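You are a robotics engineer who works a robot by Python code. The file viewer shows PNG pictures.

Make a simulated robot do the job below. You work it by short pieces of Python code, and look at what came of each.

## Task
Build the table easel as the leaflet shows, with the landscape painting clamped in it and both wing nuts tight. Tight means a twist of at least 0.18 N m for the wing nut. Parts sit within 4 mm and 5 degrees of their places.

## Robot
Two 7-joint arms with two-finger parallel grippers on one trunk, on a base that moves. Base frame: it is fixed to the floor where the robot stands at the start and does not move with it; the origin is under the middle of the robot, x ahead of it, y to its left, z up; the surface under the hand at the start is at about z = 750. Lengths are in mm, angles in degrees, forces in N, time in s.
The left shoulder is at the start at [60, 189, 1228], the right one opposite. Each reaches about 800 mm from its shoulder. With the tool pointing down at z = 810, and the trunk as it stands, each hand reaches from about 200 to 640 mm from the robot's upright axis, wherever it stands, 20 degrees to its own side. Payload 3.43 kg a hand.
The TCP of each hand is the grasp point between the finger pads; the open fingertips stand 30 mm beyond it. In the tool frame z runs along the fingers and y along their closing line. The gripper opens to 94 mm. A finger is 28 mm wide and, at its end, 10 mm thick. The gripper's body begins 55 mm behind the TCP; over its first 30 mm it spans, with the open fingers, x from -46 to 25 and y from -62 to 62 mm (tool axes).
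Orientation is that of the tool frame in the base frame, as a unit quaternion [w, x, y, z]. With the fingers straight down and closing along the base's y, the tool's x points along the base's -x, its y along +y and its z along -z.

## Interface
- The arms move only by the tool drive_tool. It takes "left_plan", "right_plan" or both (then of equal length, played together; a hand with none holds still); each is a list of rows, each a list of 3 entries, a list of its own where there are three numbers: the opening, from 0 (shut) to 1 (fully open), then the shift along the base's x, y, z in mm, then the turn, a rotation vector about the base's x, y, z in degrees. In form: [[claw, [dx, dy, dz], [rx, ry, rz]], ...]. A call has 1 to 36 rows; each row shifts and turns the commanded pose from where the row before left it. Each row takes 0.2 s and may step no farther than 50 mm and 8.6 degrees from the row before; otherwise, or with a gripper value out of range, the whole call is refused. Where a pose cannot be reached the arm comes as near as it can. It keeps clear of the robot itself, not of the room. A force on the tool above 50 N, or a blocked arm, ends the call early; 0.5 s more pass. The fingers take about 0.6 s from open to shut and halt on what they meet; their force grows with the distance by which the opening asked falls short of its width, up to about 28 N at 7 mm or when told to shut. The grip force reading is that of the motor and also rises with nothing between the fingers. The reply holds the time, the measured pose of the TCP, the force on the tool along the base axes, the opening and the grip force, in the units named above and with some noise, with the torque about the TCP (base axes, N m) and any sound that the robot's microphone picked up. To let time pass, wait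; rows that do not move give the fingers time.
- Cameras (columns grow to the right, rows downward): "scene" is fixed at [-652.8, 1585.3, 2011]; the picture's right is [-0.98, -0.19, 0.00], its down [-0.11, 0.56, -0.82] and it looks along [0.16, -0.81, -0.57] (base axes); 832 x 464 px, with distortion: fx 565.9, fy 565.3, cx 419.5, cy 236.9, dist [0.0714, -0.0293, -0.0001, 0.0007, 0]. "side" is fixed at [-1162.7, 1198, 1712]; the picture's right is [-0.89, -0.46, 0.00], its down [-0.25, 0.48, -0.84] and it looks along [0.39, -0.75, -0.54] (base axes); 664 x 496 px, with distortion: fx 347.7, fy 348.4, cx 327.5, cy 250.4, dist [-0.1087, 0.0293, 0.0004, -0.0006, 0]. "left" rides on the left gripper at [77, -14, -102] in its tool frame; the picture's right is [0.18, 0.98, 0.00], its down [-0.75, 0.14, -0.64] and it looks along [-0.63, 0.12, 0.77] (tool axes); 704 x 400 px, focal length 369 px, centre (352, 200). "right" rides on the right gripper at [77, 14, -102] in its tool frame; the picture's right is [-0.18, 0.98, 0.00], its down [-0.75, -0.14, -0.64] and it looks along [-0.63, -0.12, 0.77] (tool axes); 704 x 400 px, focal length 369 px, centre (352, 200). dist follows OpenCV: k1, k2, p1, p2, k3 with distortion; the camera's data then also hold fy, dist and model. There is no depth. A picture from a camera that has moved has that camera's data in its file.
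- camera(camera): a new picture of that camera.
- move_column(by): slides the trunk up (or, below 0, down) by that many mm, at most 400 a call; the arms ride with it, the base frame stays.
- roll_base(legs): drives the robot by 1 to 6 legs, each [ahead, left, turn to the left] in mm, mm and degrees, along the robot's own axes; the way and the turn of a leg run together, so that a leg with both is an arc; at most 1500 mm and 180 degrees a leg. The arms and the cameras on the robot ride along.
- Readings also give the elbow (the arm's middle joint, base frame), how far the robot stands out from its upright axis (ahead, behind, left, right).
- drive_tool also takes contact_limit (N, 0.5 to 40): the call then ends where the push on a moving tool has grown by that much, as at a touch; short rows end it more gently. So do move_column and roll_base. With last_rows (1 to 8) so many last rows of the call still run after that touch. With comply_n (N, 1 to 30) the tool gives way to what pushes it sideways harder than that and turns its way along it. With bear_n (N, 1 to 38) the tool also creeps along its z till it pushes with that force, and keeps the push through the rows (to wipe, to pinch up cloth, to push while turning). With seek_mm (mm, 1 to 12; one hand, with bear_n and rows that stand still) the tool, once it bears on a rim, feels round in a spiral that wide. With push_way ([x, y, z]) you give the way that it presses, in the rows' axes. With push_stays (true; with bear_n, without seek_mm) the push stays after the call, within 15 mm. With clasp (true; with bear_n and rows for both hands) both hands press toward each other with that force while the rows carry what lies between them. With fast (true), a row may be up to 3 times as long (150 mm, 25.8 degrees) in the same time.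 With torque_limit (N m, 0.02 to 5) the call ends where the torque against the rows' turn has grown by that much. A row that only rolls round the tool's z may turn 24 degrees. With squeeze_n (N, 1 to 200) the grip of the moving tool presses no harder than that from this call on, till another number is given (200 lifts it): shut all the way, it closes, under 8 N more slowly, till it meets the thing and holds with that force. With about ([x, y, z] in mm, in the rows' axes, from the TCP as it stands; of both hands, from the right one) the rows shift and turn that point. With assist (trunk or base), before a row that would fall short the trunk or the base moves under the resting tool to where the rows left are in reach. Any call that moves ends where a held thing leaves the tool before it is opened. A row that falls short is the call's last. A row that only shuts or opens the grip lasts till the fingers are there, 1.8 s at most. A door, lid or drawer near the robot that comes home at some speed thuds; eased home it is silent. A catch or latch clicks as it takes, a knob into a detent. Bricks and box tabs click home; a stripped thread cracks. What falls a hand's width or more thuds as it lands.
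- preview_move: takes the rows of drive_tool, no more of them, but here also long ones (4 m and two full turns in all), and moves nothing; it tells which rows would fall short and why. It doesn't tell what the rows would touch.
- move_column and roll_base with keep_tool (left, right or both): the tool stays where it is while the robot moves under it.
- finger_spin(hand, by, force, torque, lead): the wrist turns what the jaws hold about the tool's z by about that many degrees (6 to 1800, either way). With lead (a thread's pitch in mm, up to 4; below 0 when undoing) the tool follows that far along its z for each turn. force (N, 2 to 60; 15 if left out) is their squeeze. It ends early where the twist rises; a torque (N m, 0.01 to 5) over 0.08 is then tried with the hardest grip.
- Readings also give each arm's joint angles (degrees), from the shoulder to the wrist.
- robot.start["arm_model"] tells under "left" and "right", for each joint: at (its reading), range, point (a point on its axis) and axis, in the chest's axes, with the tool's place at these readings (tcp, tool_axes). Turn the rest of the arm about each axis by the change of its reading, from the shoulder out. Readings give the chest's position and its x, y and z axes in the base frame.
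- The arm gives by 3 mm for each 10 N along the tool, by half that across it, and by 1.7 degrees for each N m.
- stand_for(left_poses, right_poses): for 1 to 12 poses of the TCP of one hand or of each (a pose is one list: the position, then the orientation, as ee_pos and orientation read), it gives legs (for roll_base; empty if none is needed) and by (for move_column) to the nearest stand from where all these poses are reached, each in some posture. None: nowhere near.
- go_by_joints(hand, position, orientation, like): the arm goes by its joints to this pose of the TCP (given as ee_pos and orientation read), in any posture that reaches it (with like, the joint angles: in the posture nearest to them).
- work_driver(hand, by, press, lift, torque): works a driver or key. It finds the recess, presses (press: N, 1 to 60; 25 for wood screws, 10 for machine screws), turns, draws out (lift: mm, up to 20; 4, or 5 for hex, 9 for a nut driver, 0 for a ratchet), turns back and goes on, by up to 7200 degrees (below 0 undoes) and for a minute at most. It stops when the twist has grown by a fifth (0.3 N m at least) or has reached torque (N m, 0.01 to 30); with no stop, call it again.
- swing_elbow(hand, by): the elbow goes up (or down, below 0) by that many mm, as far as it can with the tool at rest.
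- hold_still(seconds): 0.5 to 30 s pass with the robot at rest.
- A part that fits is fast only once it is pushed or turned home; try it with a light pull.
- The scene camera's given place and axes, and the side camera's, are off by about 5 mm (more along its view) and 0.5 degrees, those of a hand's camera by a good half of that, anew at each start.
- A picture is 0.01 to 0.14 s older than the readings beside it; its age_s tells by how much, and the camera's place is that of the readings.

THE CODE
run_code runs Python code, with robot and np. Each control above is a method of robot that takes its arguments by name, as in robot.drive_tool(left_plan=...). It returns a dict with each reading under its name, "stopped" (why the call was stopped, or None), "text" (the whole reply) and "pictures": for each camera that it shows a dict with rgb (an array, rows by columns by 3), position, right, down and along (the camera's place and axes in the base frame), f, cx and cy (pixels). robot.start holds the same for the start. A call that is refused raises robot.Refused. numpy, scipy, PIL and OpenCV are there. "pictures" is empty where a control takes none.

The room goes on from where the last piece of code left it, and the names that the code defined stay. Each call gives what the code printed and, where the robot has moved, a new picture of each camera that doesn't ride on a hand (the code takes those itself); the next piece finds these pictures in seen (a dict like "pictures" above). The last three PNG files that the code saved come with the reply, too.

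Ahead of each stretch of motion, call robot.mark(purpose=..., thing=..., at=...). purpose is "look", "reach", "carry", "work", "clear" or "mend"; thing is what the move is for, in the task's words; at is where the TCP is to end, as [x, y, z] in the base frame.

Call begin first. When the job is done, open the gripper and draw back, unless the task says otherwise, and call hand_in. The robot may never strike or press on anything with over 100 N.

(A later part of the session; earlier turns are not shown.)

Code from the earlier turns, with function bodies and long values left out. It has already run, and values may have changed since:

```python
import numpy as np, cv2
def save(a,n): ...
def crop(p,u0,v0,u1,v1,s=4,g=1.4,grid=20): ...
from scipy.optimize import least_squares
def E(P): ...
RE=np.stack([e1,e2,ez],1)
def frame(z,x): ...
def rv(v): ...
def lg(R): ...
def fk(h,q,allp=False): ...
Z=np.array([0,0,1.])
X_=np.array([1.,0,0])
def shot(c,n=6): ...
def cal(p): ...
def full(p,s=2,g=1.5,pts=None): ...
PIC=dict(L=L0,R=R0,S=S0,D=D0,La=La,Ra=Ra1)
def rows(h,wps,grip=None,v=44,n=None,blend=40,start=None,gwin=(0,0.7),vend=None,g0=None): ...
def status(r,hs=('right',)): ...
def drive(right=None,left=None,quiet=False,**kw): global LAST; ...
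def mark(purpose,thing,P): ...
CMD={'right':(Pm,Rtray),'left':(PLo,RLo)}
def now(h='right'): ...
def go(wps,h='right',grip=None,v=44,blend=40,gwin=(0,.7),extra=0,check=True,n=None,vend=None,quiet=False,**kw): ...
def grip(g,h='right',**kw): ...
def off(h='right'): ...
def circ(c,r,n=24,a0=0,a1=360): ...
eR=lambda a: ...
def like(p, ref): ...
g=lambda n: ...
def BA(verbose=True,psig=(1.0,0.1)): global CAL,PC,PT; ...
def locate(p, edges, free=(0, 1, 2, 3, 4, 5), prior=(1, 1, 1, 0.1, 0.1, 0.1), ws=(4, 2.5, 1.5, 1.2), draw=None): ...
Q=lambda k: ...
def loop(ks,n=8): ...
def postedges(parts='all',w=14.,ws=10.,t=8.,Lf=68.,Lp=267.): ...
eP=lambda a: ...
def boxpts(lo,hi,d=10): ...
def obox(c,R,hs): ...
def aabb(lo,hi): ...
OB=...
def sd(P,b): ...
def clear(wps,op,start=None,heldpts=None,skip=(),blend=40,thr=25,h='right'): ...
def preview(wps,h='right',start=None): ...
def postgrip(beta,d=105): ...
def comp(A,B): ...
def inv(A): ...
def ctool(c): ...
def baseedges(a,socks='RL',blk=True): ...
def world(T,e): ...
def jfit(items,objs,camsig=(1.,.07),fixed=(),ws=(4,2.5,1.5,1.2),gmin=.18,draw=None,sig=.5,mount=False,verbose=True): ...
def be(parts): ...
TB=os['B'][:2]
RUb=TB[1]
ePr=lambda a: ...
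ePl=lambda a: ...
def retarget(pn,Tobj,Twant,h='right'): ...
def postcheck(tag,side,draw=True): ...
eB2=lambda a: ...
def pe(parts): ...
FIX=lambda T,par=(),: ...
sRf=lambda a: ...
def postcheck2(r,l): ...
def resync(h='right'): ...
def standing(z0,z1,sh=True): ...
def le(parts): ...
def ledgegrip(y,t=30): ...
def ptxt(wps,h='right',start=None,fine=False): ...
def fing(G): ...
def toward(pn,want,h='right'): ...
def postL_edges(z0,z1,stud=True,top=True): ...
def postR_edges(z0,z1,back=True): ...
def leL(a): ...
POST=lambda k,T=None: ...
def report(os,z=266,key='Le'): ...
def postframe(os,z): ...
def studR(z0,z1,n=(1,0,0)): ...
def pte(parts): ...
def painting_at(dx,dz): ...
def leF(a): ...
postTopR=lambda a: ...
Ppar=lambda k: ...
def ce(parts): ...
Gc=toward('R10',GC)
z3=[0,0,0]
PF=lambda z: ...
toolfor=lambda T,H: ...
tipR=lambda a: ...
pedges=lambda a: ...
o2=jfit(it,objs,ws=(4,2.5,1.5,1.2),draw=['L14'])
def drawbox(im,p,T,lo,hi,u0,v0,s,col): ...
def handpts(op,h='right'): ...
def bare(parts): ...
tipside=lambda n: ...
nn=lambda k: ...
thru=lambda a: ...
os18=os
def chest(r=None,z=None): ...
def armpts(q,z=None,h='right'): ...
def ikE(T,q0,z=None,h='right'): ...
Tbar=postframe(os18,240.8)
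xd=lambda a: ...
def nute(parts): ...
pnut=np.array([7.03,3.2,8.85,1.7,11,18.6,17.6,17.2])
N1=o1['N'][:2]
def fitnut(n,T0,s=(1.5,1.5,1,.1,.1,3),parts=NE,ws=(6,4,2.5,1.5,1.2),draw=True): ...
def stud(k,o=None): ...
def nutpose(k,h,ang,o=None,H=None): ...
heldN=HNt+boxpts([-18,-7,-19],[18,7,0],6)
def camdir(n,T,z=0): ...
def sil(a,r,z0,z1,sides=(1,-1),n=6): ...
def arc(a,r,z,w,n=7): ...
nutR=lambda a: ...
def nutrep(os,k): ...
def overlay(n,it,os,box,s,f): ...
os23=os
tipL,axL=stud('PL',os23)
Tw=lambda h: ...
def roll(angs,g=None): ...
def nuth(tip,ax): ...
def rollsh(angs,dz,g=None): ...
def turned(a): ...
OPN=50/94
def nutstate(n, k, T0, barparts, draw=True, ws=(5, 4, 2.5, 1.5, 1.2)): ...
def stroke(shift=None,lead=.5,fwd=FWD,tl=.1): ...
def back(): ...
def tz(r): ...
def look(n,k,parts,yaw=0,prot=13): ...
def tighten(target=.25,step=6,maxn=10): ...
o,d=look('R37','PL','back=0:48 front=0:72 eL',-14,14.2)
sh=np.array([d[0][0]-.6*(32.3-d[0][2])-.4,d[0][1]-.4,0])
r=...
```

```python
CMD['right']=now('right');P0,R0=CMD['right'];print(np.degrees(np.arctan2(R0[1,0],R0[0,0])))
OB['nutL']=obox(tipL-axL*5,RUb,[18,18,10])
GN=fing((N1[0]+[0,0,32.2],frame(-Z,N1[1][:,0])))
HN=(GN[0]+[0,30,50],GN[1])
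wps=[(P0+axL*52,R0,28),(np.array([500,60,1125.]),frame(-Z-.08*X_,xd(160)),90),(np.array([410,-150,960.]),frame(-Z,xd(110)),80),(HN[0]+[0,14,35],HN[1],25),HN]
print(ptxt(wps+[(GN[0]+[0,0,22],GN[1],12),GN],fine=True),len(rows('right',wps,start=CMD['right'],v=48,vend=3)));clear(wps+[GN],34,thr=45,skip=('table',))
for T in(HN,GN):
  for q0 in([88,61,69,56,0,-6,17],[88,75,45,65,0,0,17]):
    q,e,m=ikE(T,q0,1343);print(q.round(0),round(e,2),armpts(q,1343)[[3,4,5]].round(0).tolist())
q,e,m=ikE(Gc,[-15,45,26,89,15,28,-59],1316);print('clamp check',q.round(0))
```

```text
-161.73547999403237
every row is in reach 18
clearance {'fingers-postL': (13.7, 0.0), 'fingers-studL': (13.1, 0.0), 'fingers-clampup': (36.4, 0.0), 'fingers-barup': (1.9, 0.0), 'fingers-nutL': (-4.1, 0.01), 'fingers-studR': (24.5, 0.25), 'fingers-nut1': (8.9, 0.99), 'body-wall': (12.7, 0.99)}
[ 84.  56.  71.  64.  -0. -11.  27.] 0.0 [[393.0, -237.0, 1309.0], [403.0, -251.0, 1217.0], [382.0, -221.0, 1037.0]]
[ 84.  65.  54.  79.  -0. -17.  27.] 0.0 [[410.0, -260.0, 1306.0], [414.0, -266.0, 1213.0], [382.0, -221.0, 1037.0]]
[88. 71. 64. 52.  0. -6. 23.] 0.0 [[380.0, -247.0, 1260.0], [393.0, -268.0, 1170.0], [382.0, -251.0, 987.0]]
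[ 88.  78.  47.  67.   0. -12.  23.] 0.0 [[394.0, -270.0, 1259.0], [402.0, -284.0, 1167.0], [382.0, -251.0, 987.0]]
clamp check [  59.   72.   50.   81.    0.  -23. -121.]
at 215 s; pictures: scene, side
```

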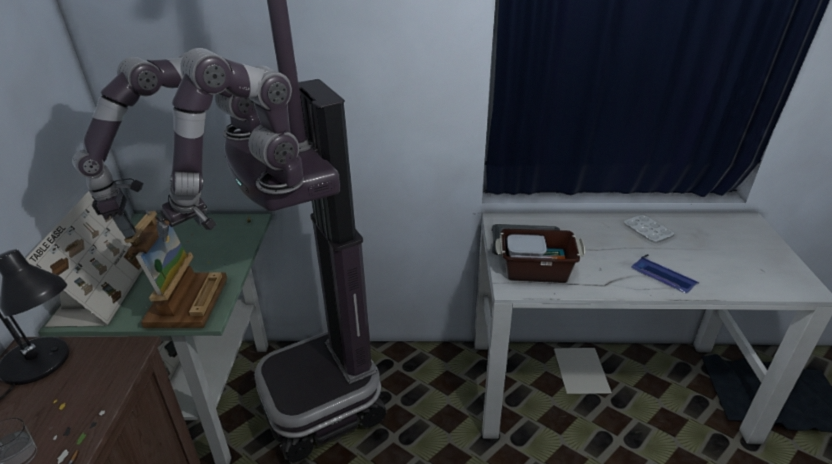

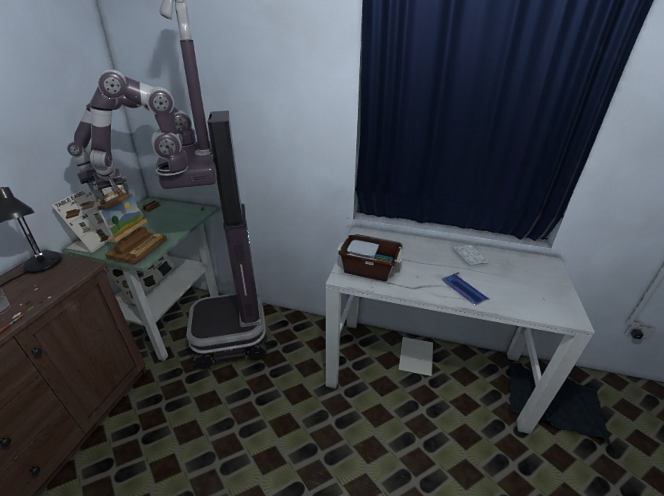

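```python
def ikj3(T,j3,z,q0=(88,60,70,50,0,-3,23)):
    C,A=chest(z=z);P=A.T@(T[0]-C);R=A.T@T[1]
    def f(q):
        p,r=fk('right',q);return np.r_[p-P,3*np.degrees(cv2.Rodrigues(r@R.T)[0].ravel()),q[2]-j3,.02*q[4]]
    s=least_squares(f,np.array(q0,float));return s.x,np.linalg.norm(s.fun[:6])
for z in(1343,1380,1412):
  for nm,T in(('hover',(GN[0]+[0,45,50],GN[1])),('grasp',GN)):
    for j3 in(45,60,75,90):
        q,e=ikj3(T,j3,z);print(z,nm,q.round(0),round(e,1),armpts(q,z)[[3,4],1].round(0))
print(armpts([69.1,79.9,41.4,58.5,38.1,0.3,24.0],1343.7).round(0))
```

```text
1343 hover [ 82.  70.  45.  88.  -0. -23.  30.] 0.0 [-263. -262.]
1343 hover [ 82.  62.  60.  76.  -0. -18.  30.] 0.0 [-246. -251.]
1343 hover [ 82.  54.  75.  63.  -0. -12.  30.] 0.0 [-225. -237.]
1343 hover [82. 48. 90. 48. -0. -6. 30.] 0.0 [-200. -221.]
1343 grasp [ 88.  79.  45.  69.   0. -13.  23.] 0.0 [-273. -286.]
1343 grasp [88. 72. 60. 56.  0. -8. 23.] 0.0 [-253. -272.]
1343 grasp [88. 67. 75. 39. -0. -2. 23.] 0.0 [-228. -256.]
1343 grasp [88. 65. 90. 19. -0.  6. 23.] 0.0 [-197. -234.]
1380 hover [ 82.  77.  45.  79.  -0. -21.  30.] 0.0 [-257. -258.]
1380 hover [ 82.  70.  60.  66.  -0. -16.  30.] 0.0 [-239. -247.]
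1380 hover [ 82.  64.  75.  52.  -0. -10.  30.] 0.0 [-218. -232.]
1380 hover [82. 59. 90. 35. -0. -4. 30.] 0.0 [-192. -215.]
1380 grasp [ 88.  86.  45.  58.   0. -10.  23.] 0.0 [-261. -278.]
1380 grasp [88. 81. 60. 43.  0. -4. 23.] 0.0 [-239. -263.]
1380 grasp [88. 78. 75. 24. -0.  3. 23.] 0.0 [-211. -244.]
1380 grasp [88. 81. 90. -5.  0. 14. 23.] 0.0 [-168. -214.]
1412 hover [ 82.  84.  45.  70.  -0. -19.  30.] 0.0 [-249. -253.]
1412 hover [ 82.  77.  60.  57.  -0. -14.  30.] 0.0 [-231. -241.]
1412 hover [82. 72. 75. 41. -0. -8. 30.] 0.0 [-208. -226.]
1412 hover [82. 69. 90. 21. -0. -0. 30.] 0.0 [-179. -206.]
1412 grasp [88. 94. 45. 47.  0. -6. 23.] 0.0 [-246. -267.]
1412 grasp [88. 90. 60. 30. -0.  0. 23.] 0.0 [-221. -251.]
1412 grasp [88. 91. 75.  5.  0. 10. 23.] 0.0 [-184. -225.]
1412 grasp [ 88. 101.  84. -28.   0.  22.  23.] 3.2 [-134. -189.]
[[ 255.  -44. 1244.]
 [ 255.  -43. 1344.]
 [ 376. -143. 1372.]
 [ 466. -218. 1260.]
 [ 494. -240. 1174.]
 [ 494. -240.  990.]
 [ 494. -240.  920.]
 [ 494. -240.  785.]]
at 215 s; pictures: none, as the robot has not moved
```

```python
mark('clear','wing nut',P0+[0,0,64])
r=grip(40/94,quiet=True)
LAST=robot.move_column(by=64);status(LAST,('right','left'))
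CMD['right']=now('right');CMD['left']=now('left')
PIC['R38']=shot('right',6);PIC['L38']=shot('left',10)
save(full(PIC['R38']),'a.png');save(full(PIC['L38']),'b.png')
P0,R0=CMD['right']
HN=(GN[0]+[0,42,52],GN[1])
wps=[(np.array([505,70,1145.]),frame(-Z-.08*X_,xd(165)),90),(np.array([425,-135,970.]),frame(-Z,xd(112)),80),(HN[0]+[0,14,35],HN[1],25),HN]
print(ptxt(wps+[(GN[0]+[0,0,22],GN[1],12),GN],fine=True),len(rows('right',wps,start=CMD['right'],v=48,vend=3)));clear(wps,40,thr=45,skip=('table',))
```

```text
t 216.5 stopped: None
right P [ 533.3  296.9 1156.2] z [-0.184  0.002 -0.983] x [-0.939 -0.297  0.175] F [-0.8  0.2  0. ] T [-0.01  0.01 -0.01] open 40.5 0.1 q [-17.7, 41.5, 27.6, 71.9, 10.8, 46.6, 22.1]
left P [ 333.1  376.1 1213.8] z [ 0.401 -0.353 -0.845] x [-0.637  0.556 -0.534] F [0.  0.2 0.6] T [-0.01  0.   -0.01] open 93.9 0.1 q [12.5, -3.8, 53.8, 113.5, 71.1, 34.0, -149.8]
chest z 1404.9
every row is in reach 17
clearance {'fingers-nutL': (42.0, 0.07), 'fingers-studR': (40.3, 0.21), 'fingers-nut1': (36.6, 0.99)}
at 216 s; pictures: scene, side, a.png, b.png
```

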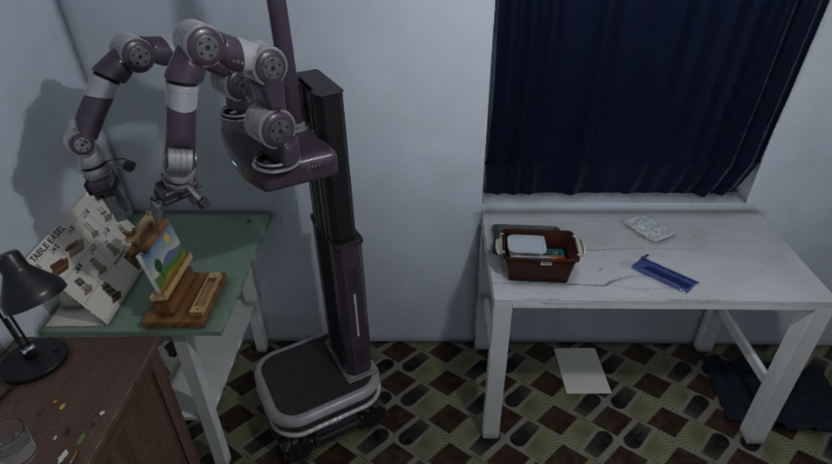

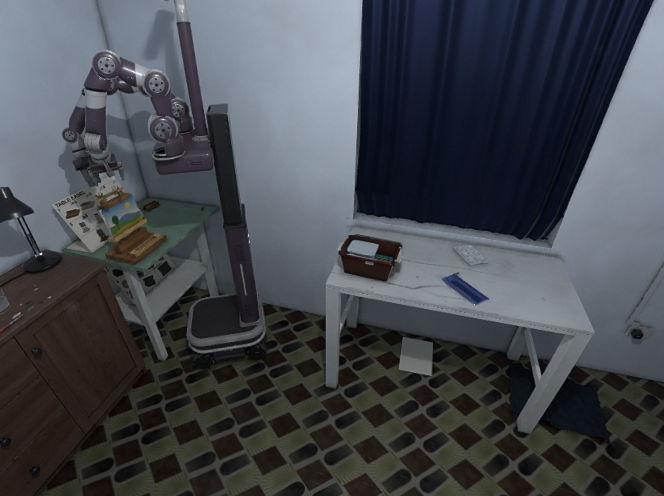

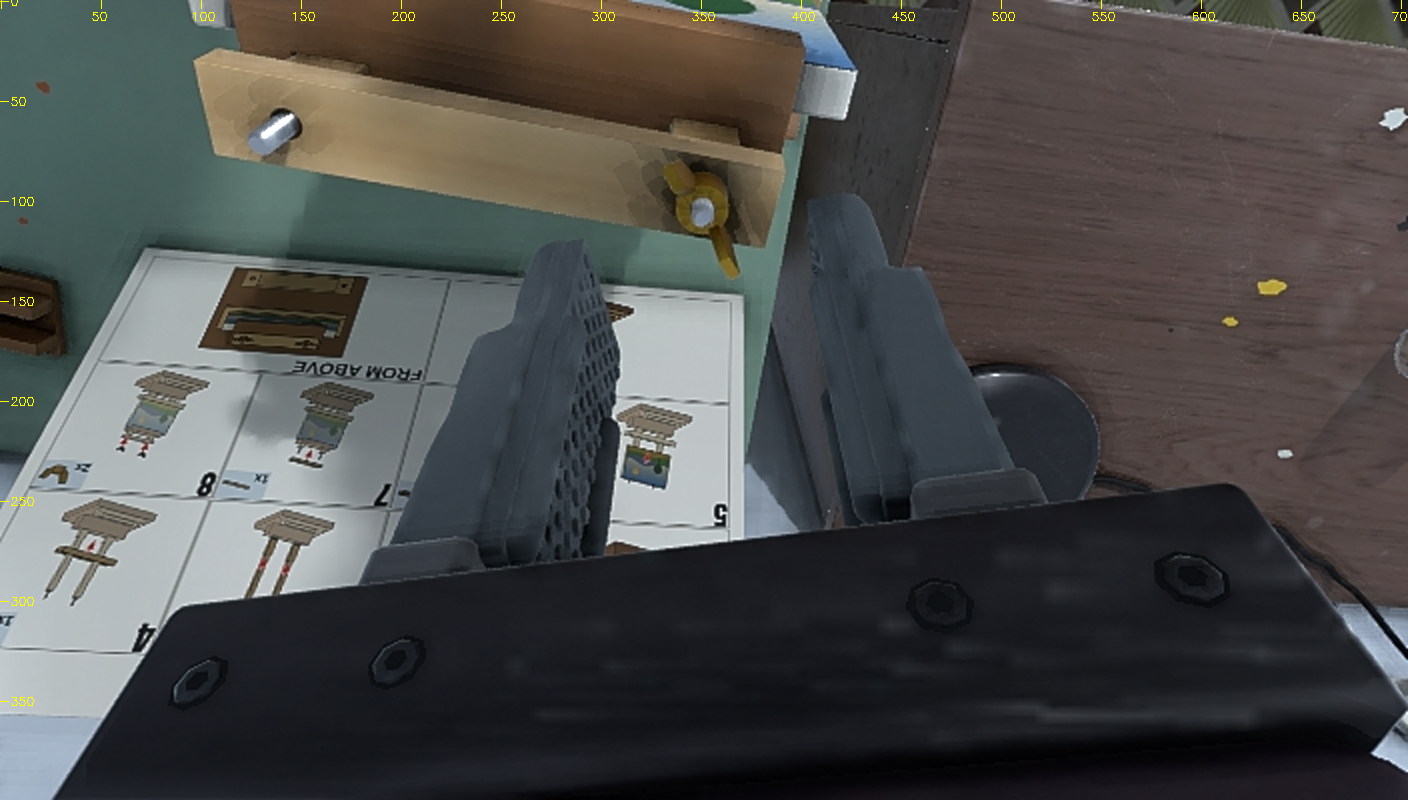

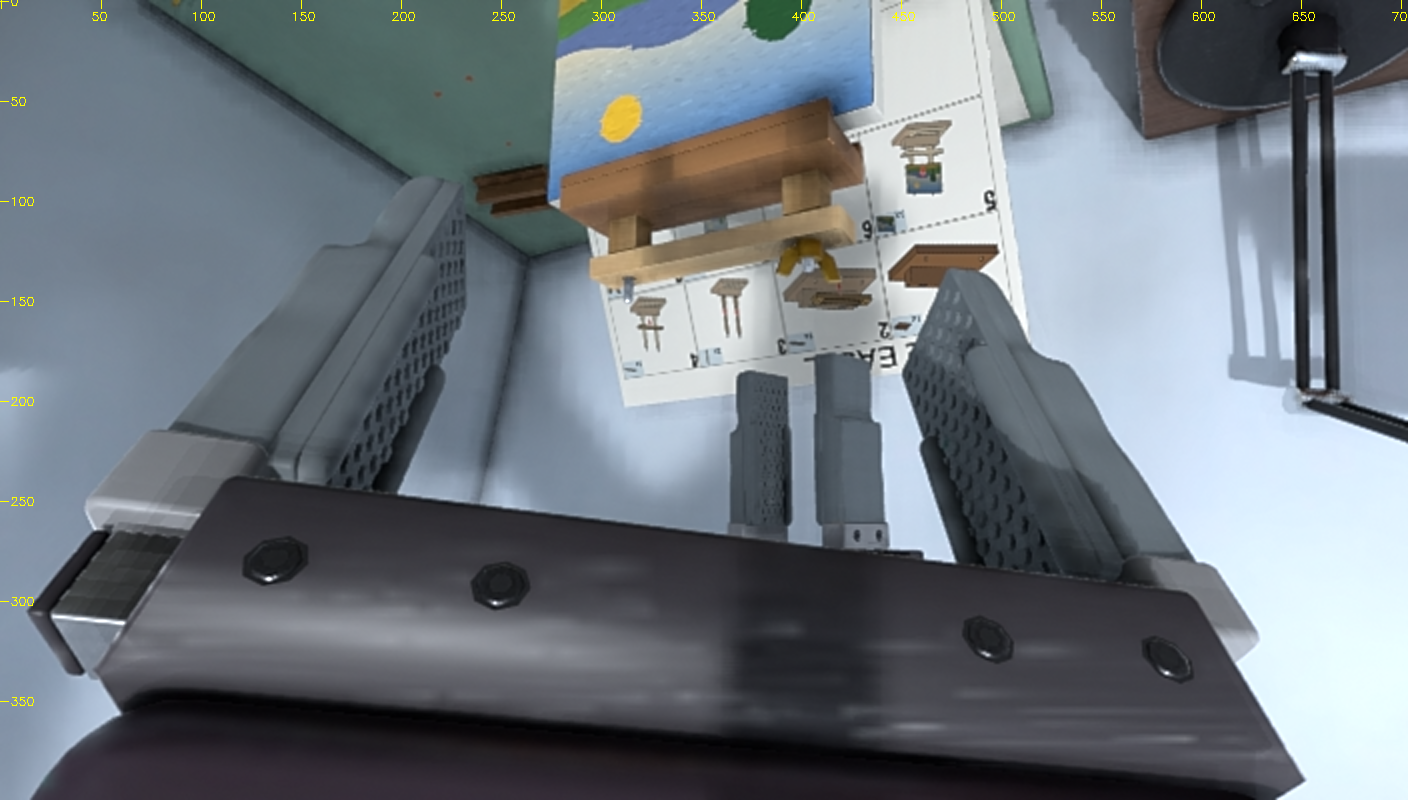

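```python
mark('reach','wing nut',GN[0])
r=go(wps,v=48,vend=3,extra=1,grip=30/94)
off();print('elbow',E(np.array(r['right_elbow'])),armpts(r['right_joint angles'])[[3,4,5]].round(0))
PIC['R39']=shot('right',8)
save(full(PIC['R39']),'a.png')
o=jfit([('R39','N',nute('hole top=25:155 top=205:335 wp wm'))],{'N':dict(T=N1,s=[1.5,1.5,.01,.01,.01,3],par=pnut,ps=[.03,.05,.01,.1,.1,.1,.1,.1])},camsig=(.01,.001),ws=(6,4,2.5,1.5,1.2),draw=['R39'])
N1b=o['N'][:2];print(N1b[0],lg(N1b[1]))
```

```text
t 221.1 stopped: None
right P [ 381.3 -208.8  835.5] z [ 0.001 -0.001 -1.   ] x [-0.15   0.989 -0.002] F [-0.4 -0.4  0. ] T [-0.01  0.01 -0.03] open 30.5 0.0 q [82.2, 66.5, 72.8, 51.5, 0.4, -10.9, 28.5]
chest z 1392.2 right joints allow a turn about the tool's z of: [300.0, -200.0]
now [ 381.68 -210.63  835.55] off [-0.42 -1.39  1.35] [-0.09  0.06  0.12]
elbow [ 394.8 -221.1 1315.3] [[ 390. -223. 1312.]
 [ 401. -237. 1221.]
 [ 380. -209. 1040.]]
med [('R39', 'N', 79, 0.14)]
  N [-0.4  -0.31  0.    0.   -0.    0.06  0.01  0.02 -0.   -0.08  0.    0.03
  0.02  0.03] sd [0.07 0.05 0.01 0.01 0.01 0.3  0.03 0.04 0.01 0.06 0.09 0.1  0.09 0.1 ]
[ 382.782901   -251.54874164  750.00009741] [4.91618767e-05 3.63048875e-05 9.85157976e+01]
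at 221 s; pictures: scene, side, a.png, e0.png
```

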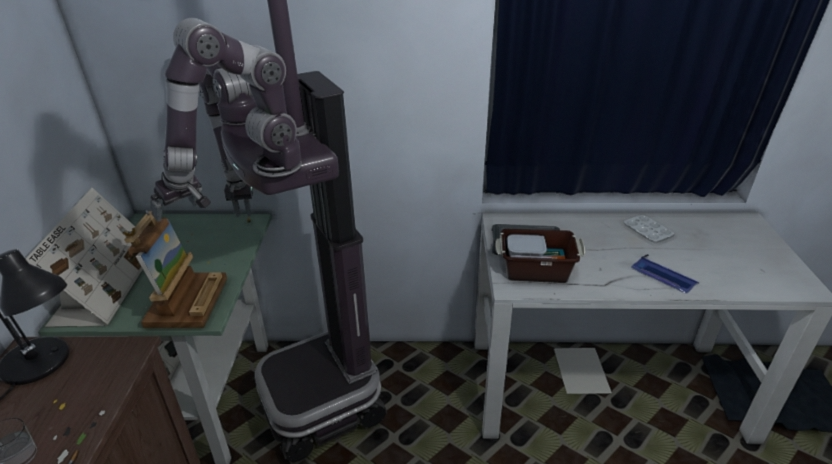

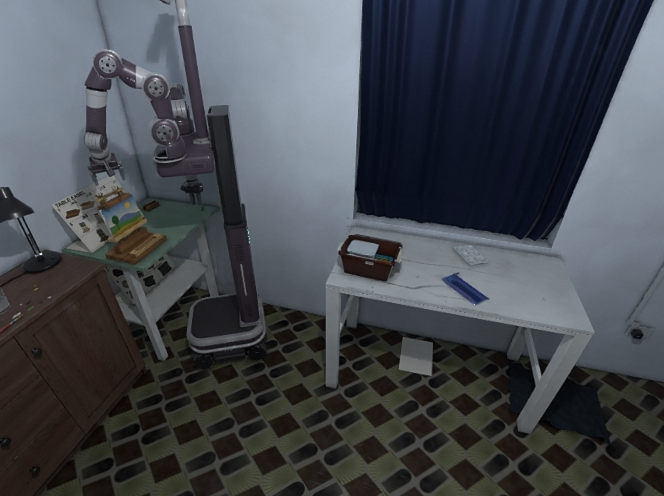

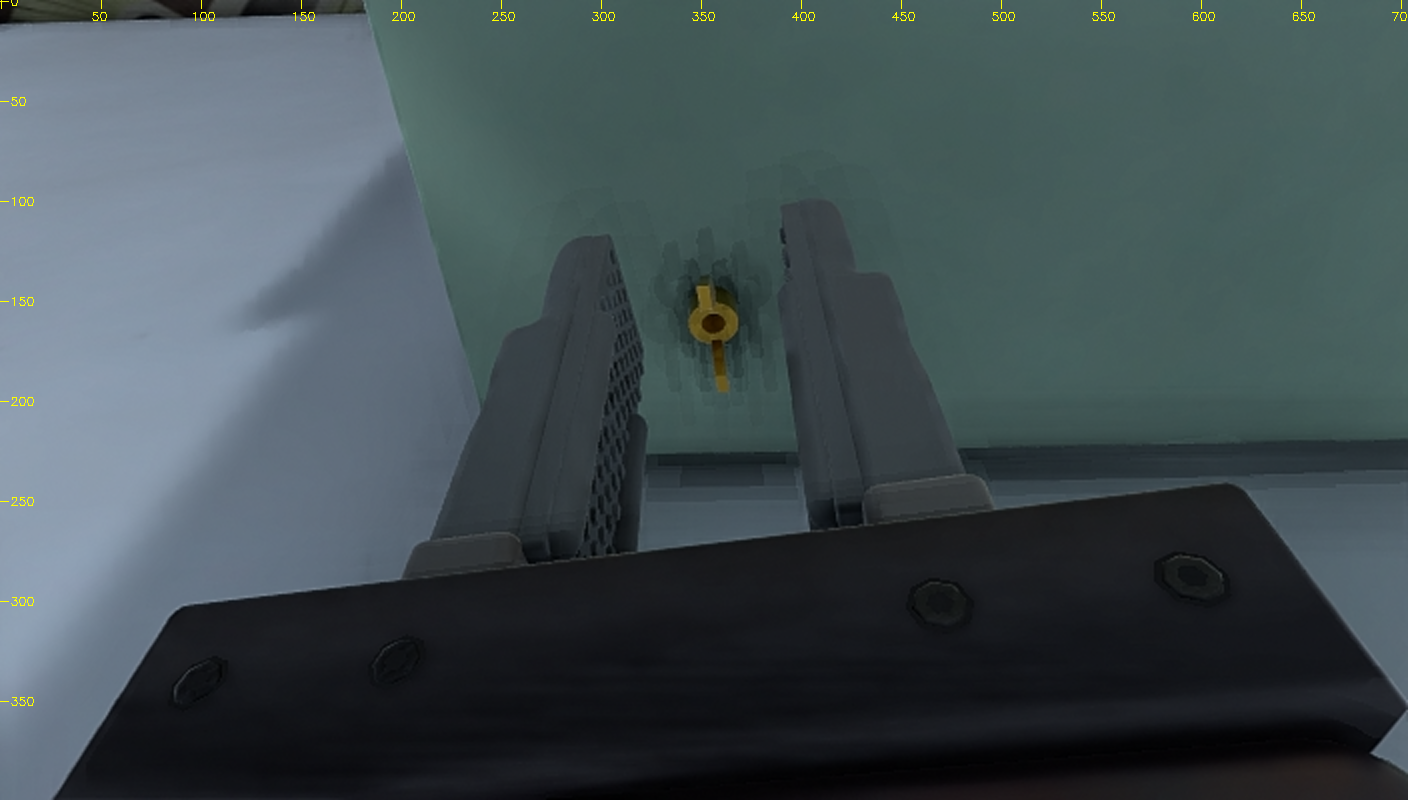

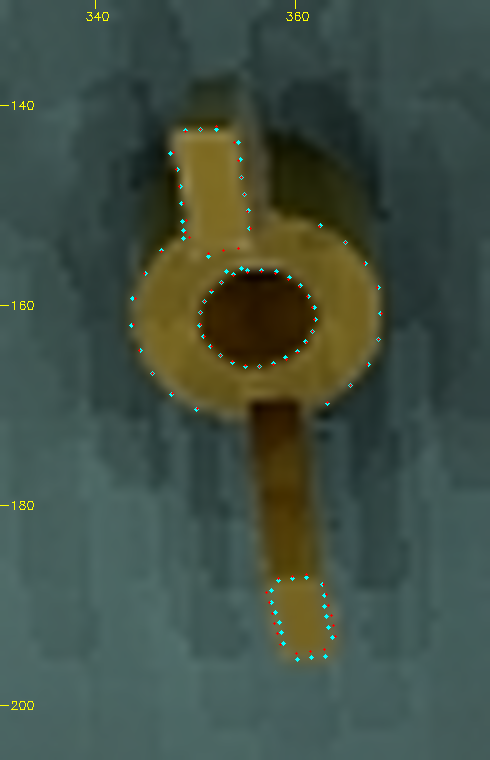

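```python
GN=fing((N1b[0]+[0,0,32.0],frame(-Z,N1b[1][:,0])))
Gn=toward('R39',GN);print(Gn[0]-CMD['right'][0],lg(Gn[1]@CMD['right'][1].T))
mark('reach','wing nut',Gn[0])
r=go([(Gn[0]+[0,2,24],Gn[1],14),Gn],grip=26/94,v=16,gwin=(0,.6),extra=1)
print('elbow',E(np.array(r['right_elbow'])),armpts(r['right_joint angles'])[[3,4,5]].round(0))
PIC['R40']=shot('right',8)
d=fitnut('R40',N1b)
```

```text
[  0.78598387 -40.96148538 -53.55190975] [ 0.08941949 -0.06491129 -0.0556496 ]
t 222.8 stopped: None
right P [ 382.8 -252.6  782.5] z [-0.003 -0.003 -1.   ] x [-0.15   0.989 -0.002] F [ 0.1  0.3 -0.4] T [ 0.01 -0.   -0.01] open 26.4 0.1 q [87.9, 85.0, 58.1, 41.0, 3.1, -4.2, 20.1]
chest z 1393.0 right joints allow a turn about the tool's z of: [310.0, -360.0]
elbow [ 373.2 -237.3 1258.7] [[ 375. -240. 1259.]
 [ 390. -264. 1170.]
 [ 383. -252.  987.]]
med [('R40', 'N', 79, 0.13)]
  N [ 0.51  0.05  0.65 -0.01  0.01  0.03  0.    0.05 -0.    0.04  0.03 -0.04
 -0.01  0.04] sd [0.33 0.07 0.53 0.1  0.1  0.18 0.03 0.03 0.01 0.04 0.08 0.09 0.08 0.09]
nut in tool [ 0.5   1.1  31.11] axis [-0.  -0.3] yaw 0.0
at 223 s; pictures: scene, side, e0.png
```

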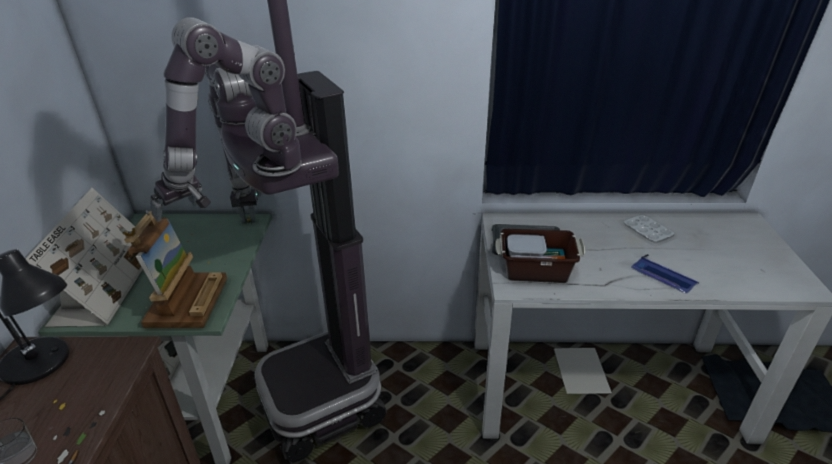

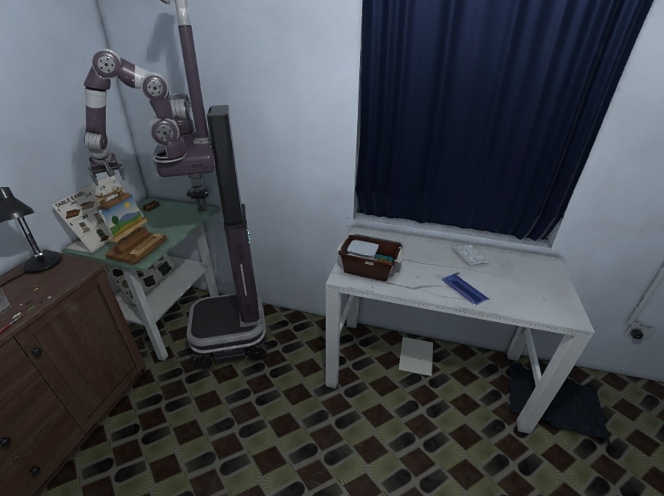

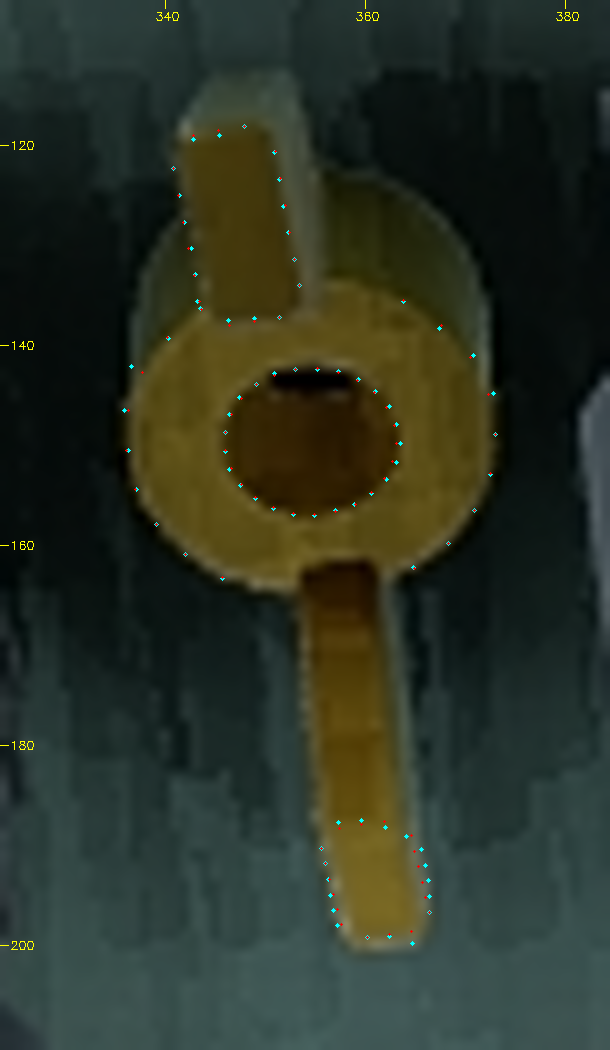

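```python
dl=CMD['right'][1]@np.array([-.3,.7,-.2])
r=drive(right=[[20/94,(RE@dl).tolist(),z3],[15/94,z3,z3],[9/94,z3,z3],[3/94,z3,z3],[3/94,z3,z3]])
CMD['right']=(CMD['right'][0]+dl,CMD['right'][1])
PIC['R41']=shot('right',8)
o=jfit([('R41','N',nutR)],{'N':dict(T=comp(ctool(cal(PIC['R41'])),(np.array([.5,.4,31.7]),d[1])),s=[1,1,.2,1,1,2],par=pnut,ps=[.03,.05,.01,.1,.1,.1,.1,.1])},camsig=(.01,.001),ws=(4,2.5,1.5,1.2),draw=['R41'])
HN2=comp(inv(ctool(PC['R41'])),o['N'][:2]);print(HN2[0].round(2),np.degrees(HN2[1][:2,2]).round(1));HNt=HN2[0]
# right stud now
it=[('L38','PR',postR_edges(252,262,back=False)),('L38','PL',postL_edges(252,262,stud=False,top=False)),('L38','B',bare('front=-73:45 fbot=-73:40 eLb vL vR'))]
TSR=os18['PR'][:2];a38=camdir('L38',TSR,290);r38=camdir('R38',TSR,290);print(a38,r38)
it+=[('L38','PR',lambda a:np.vstack([sil(a38,2.8,a[3]-7,a[3]-2)])),('R38','PR',lambda a:np.vstack([sil(r38,2.9,a[3]-12,a[3]-2),circ([0,0,a[3]],2,10)])),('R38','B',bare('back=-73:50 front=-73:40 eR eL'))]
os=jfit(it,{'PR':dict(T=TSR,s=[.15,.15,.2,.2,.2,.3],par=[8,10,265.3,293],ps=[.1,.1,.5,.3]),'PL':dict(T=os23['PL'][:2],s=[.15,.15,.2,.2,.2,.3],par=[8,10,265.3,293],ps=[.1,.1,.5,.3]),'B':dict(T=Tbar,s=[.7,.7,.5,.15,.3,.5],par=os18['B'][2],ps=[.03,.03,.1,.1])},ws=(5,4,2.5,1.5,1.2),draw=['R38'])
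report(os,293,'B');os38=os
P0,R0=CMD['right'];OB.pop('nut1',None)
A1=nutpose('PR',38,312,os38);A2=nutpose('PR',5,318,os38)
wps=[(P0+[2,22,55],frame(-Z,xd(106)),40),(np.array([450,-110,990.]),frame(-Z,xd(180)),90),(np.array([510,40,1145.]),frame(-Z-.08*X_,xd(250)),80),(A1[0],A1[1],22),A2]
print(ptxt(wps+[nutpose('PR',-14,318,os38)],fine=True),len(rows('right',wps,start=CMD['right'],v=49.5,vend=3.5)))
clear(wps,14,heldpts=heldN,skip=('table',),thr=45)
```

```text
t 224.6 stopped: None
right P [ 383.2 -252.9  782.6] z [ 0.003 -0.    -1.   ] x [-0.147  0.989 -0.   ] F [-0.1 -0.1 -0.1] T [ 0.    0.   -0.02] open 12.7 27.9 q [88.2, 85.0, 58.4, 40.6, -2.4, -4.0, 25.4]
chest z 1393.1 right joints allow a turn about the tool's z of: [310.0, -360.0]
med [('R41', 'N', 46, 0.22)]
  N [-0.86 -0.09  0.1   0.71 -0.43  0.19  0.01  0.02  0.   -0.03 -0.    0.03
  0.04  0.  ] sd [0.18 0.15 0.19 0.53 0.44 0.24 0.03 0.05 0.01 0.05 0.09 0.1  0.09 0.09]
[-0.36  0.49 31.6 ] [-0.5  0.4]
141.99301985322404 129.77034410567052
med [('L38', 'PR', 24, 0.09), ('L38', 'PL', 38, 0.16), ('L38', 'B', 62, 0.16), ('L38', 'PR', 12, 0.42), ('R38', 'PR', 21, 1.04), ('R38', 'B', 56, 0.2)]
  L38 [-0.67  0.89  0.12 -0.02 -0.01 -0.  ]
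  R38 [-0.77  1.53  0.44 -0.03  0.01 -0.08]
  PR [-0.01 -0.03  0.01  0.33 -0.15 -0.09 -0.01  0.06 -0.    0.02] sd [0.15 0.15 0.2  0.1  0.1  0.29 0.1  0.09 0.5  0.29]
  PL [ 0.01  0.02 -0.   -0.17  0.1  -0.11 -0.04 -0.02  0.   -0.  ] sd [0.15 0.15 0.2  0.12 0.18 0.29 0.1  0.08 0.5  0.3 ]
  B [-0.69  0.85 -0.43  0.06  0.05 -2.95 -0.   -0.02  0.03 -0.07] sd [0.47 0.42 0.4  0.12 0.27 0.14 0.03 0.03 0.09 0.09]
B in base [  2.17   0.77 240.3 ] [ 0.06  0.7  -3.05]
PR top in base [  2.11 -56.81 253.88] in part [  2.84 -57.49  13.67] axis [-0.24 -0.27] [  8.   10.1 265.3 293. ]
PL top in base [  3.07  55.72 253.83] in part [-2.19 54.93 13.47] axis [-0.02  0.2 ] [  8.   10.  265.3 293. ]
right hand would fall short: row 18, 21, 25 (row 18: joint 4 at its end (1 is at the shoulder); short by 4.0 mm and 1.0 degrees; another posture of the arm reaches the last pose; with assist the robot looks for a place from which the rows are in reach) 29
clearance {'body-wall': (13.1, 0.0), 'held-studR': (4.0, 1.0), 'fingers-studR': (5.8, 1.0), 'fingers-barup': (19.7, 1.0), 'held-barup': (18.2, 0.99), 'held-postR': (28.9, 1.0), 'fingers-postR': (30.5, 1.0)}
at 225 s; pictures: scene, side, e0.png
```

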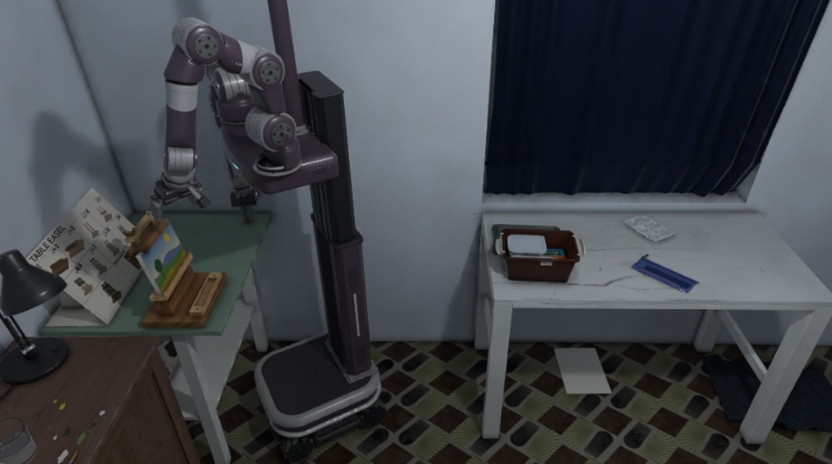

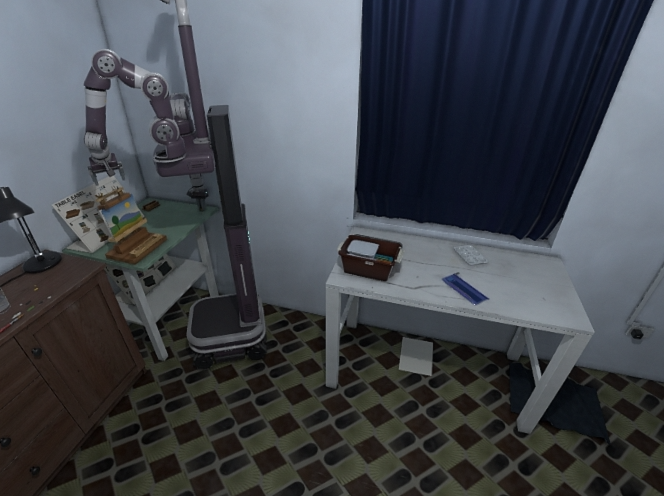

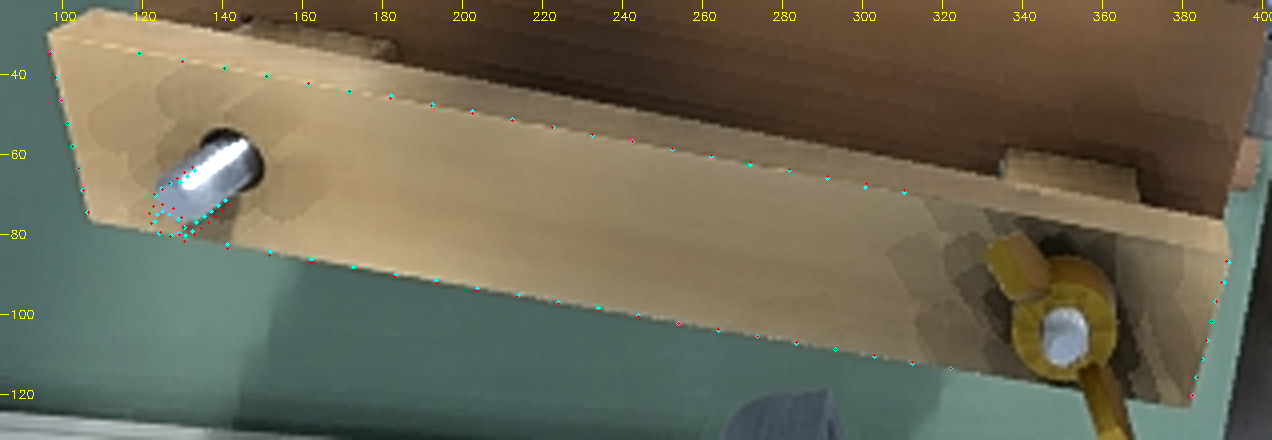

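```python
PIC['S41']=shot('scene',8);PIC['L41']=shot('left',10)
save(np.hstack([crop(PIC[k],125,205,235,335,7,1.7) for k in('S9','S41')]),'a.png')
save(np.vstack([crop(PIC[k],265,0,445,150,5,1.5) for k in('L38','L41')]),'b.png')
```

```text
at 225 s; pictures: a.png, b.png
```

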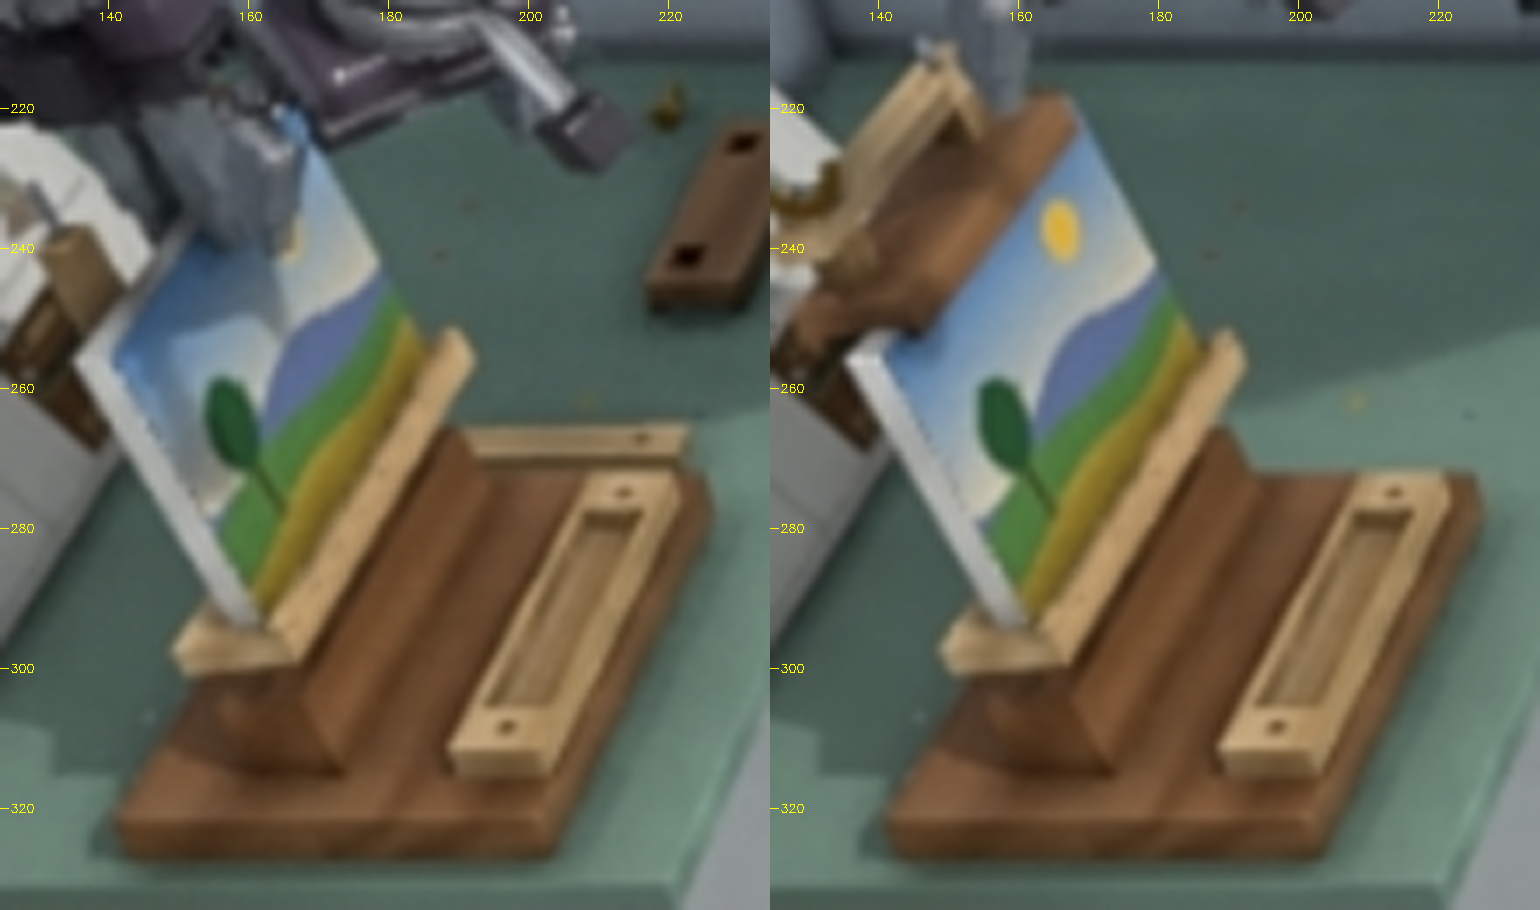

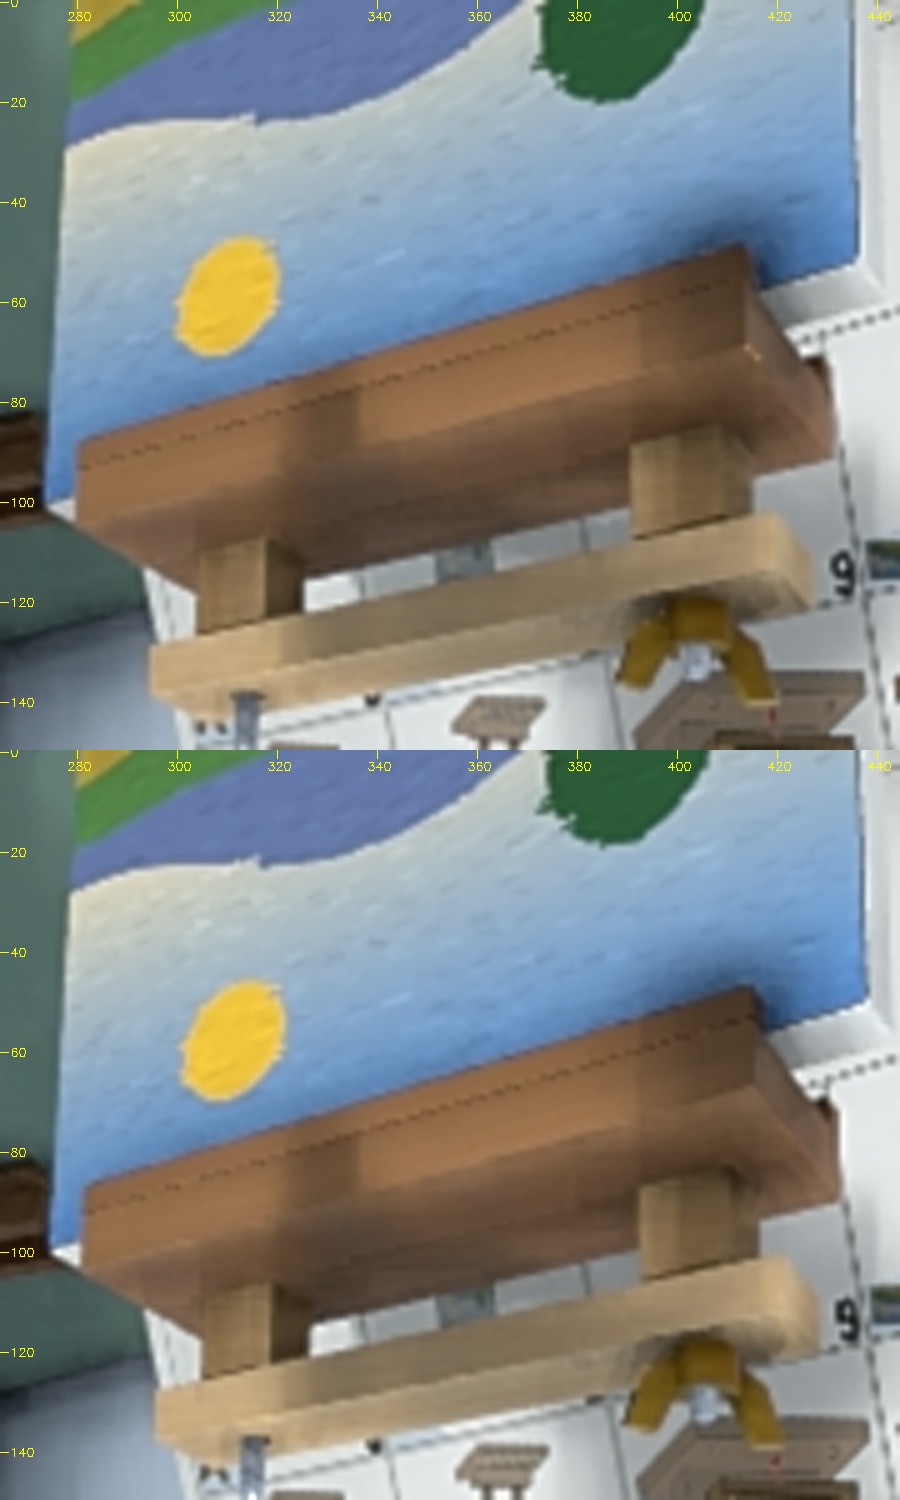

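```python
def topfit(L,Rn,init,draw,extra=()):
    TS=init['PR'][:2];a_=camdir(L,TS,290);
    it=[(L,'PR',postR_edges(252,262,back=False)),(L,'PL',postL_edges(252,262,stud=False,top=False)),(L,'B',bare('front=-73:45 fbot=-73:40 eLb vL vR')),(L,'PR',lambda a:np.vstack([sil(a_,2.8,a[3]-7,a[3]-2)])),
        (L,'C',ce('front=-78:80 fbot=-78:80 eL')),(L,'Pa',pedges)]+list(extra)
    ob={'PR':dict(T=TS,s=[.15,.15,.2,.4,.8,1],par=[8,10,265.3,293],ps=[.1,.1,.5,.3]),'PL':dict(T=init['PL'][:2],s=[.15,.15,.2,.4,.4,1],par=[8,10,265.3,293],ps=[.1,.1,.5,.3]),'B':dict(T=init['B'][:2],s=[2,1,.5,.15,.5,2],par=os18['B'][2],ps=[.03,.03,.1,.1]),
        'C':dict(T=init['C'][:2],s=[2,1,.5,.2,.5,2],par=o2['C'][2],ps=[.05]*8),'Pa':dict(T=init['Pa'][:2],s=[2,1,.5,.2,.5,2])}
    os=jfit(it,ob,ws=(6,5,4,2.5,1.5,1.2),draw=draw)
    report(os,293,'B')
    for k in('C','Pa'): d=comp(inv(TB),os[k][:2]);print(k,d[0].round(2),lg(d[1]).round(2))
    return os
ini=dict(PR=(os18['PR'][0],os18['PR'][1]@rv([0,-.8,0])),PL=os23['PL'],B=os38['B'],C=o2['C'],Pa=o2['Pa'])
ex=[('R38','PR',lambda a:np.vstack([sil(r38,2.9,a[3]-12,a[3]-2),circ([0,0,a[3]],2,10)])),('R38','B',bare('back=-73:50 front=-73:40 eR eL')),('R38','B',lambda a:circ([0,-55,0],a[0],12,r38-80,r38+80)),('R38','PL',lambda a:circ([0,0,a[3]],2,10)),('R38','C',ce('eR eL'))]
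os38=topfit('L38','R38',ini,['R38','L38'],ex)
```

```text
med [('L38', 'PR', 24, 0.09), ('L38', 'PL', 38, 0.13), ('L38', 'B', 62, 0.18), ('L38', 'PR', 12, 0.25), ('L38', 'C', 44, 0.18), ('L38', 'Pa', 27, 0.13), ('R38', 'PR', 21, 0.15), ('R38', 'B', 56, 0.14), ('R38', 'B', 12, 0.23), ('R38', 'PL', 9, 0.27), ('R38', 'C', 12, 0.51)]
  L38 [-0.86  0.71 -0.71 -0.01 -0.04 -0.  ]
  R38 [-0.91  0.95  0.38 -0.02 -0.01 -0.04]
  PR [ 0.01  0.    0.01  0.03  0.05 -0.67 -0.02  0.03  0.    0.01] sd [0.15 0.15 0.2  0.1  0.13 0.74 0.1  0.09 0.5  0.29]
  PL [ 0.01 -0.    0.02  0.05  0.48 -0.52 -0.01  0.03 -0.    0.04] sd [0.15 0.15 0.2  0.1  0.14 0.74 0.1  0.07 0.5  0.29]
  B [-0.49 -0.12 -0.34 -0.1   0.28 -0.53  0.   -0.03  0.03 -0.07] sd [0.64 0.44 0.33 0.12 0.37 0.14 0.03 0.03 0.08 0.09]
  C [-1.18  0.45  0.14  0.14  0.1  -1.71 -0.    0.    0.   -0.   -0.01  0.01
  0.01 -0.  ] sd [0.78 0.46 0.36 0.15 0.42 0.32 0.05 0.05 0.05 0.05 0.05 0.05 0.05 0.05]
  Pa [-2.18  0.74 -0.23  0.02 -0.3  -0.98] sd [0.86 0.52 0.47 0.19 0.45 0.26]
B in base [  1.67   0.67 239.96] [-0.03  0.98 -3.58]
PR top in base [ -0.94 -55.24 253.89] in part [  0.64 -55.98  13.88] axis [-1.13 -0.11] [  8.   10.  265.3 293. ]
PL top in base [  4.99  54.55 253.82] in part [-0.29 53.97 13.92] axis [ 0.09 -0.1 ] [  8.   10.  265.3 293. ]
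C [  1.27  -0.33 206.3 ] [ 0.17  0.89 -1.95]
Pa [-15.85   0.52 191.88] [ 0.02  0.36 -0.8 ]
at 225 s; pictures: e0.png, e1.png
```

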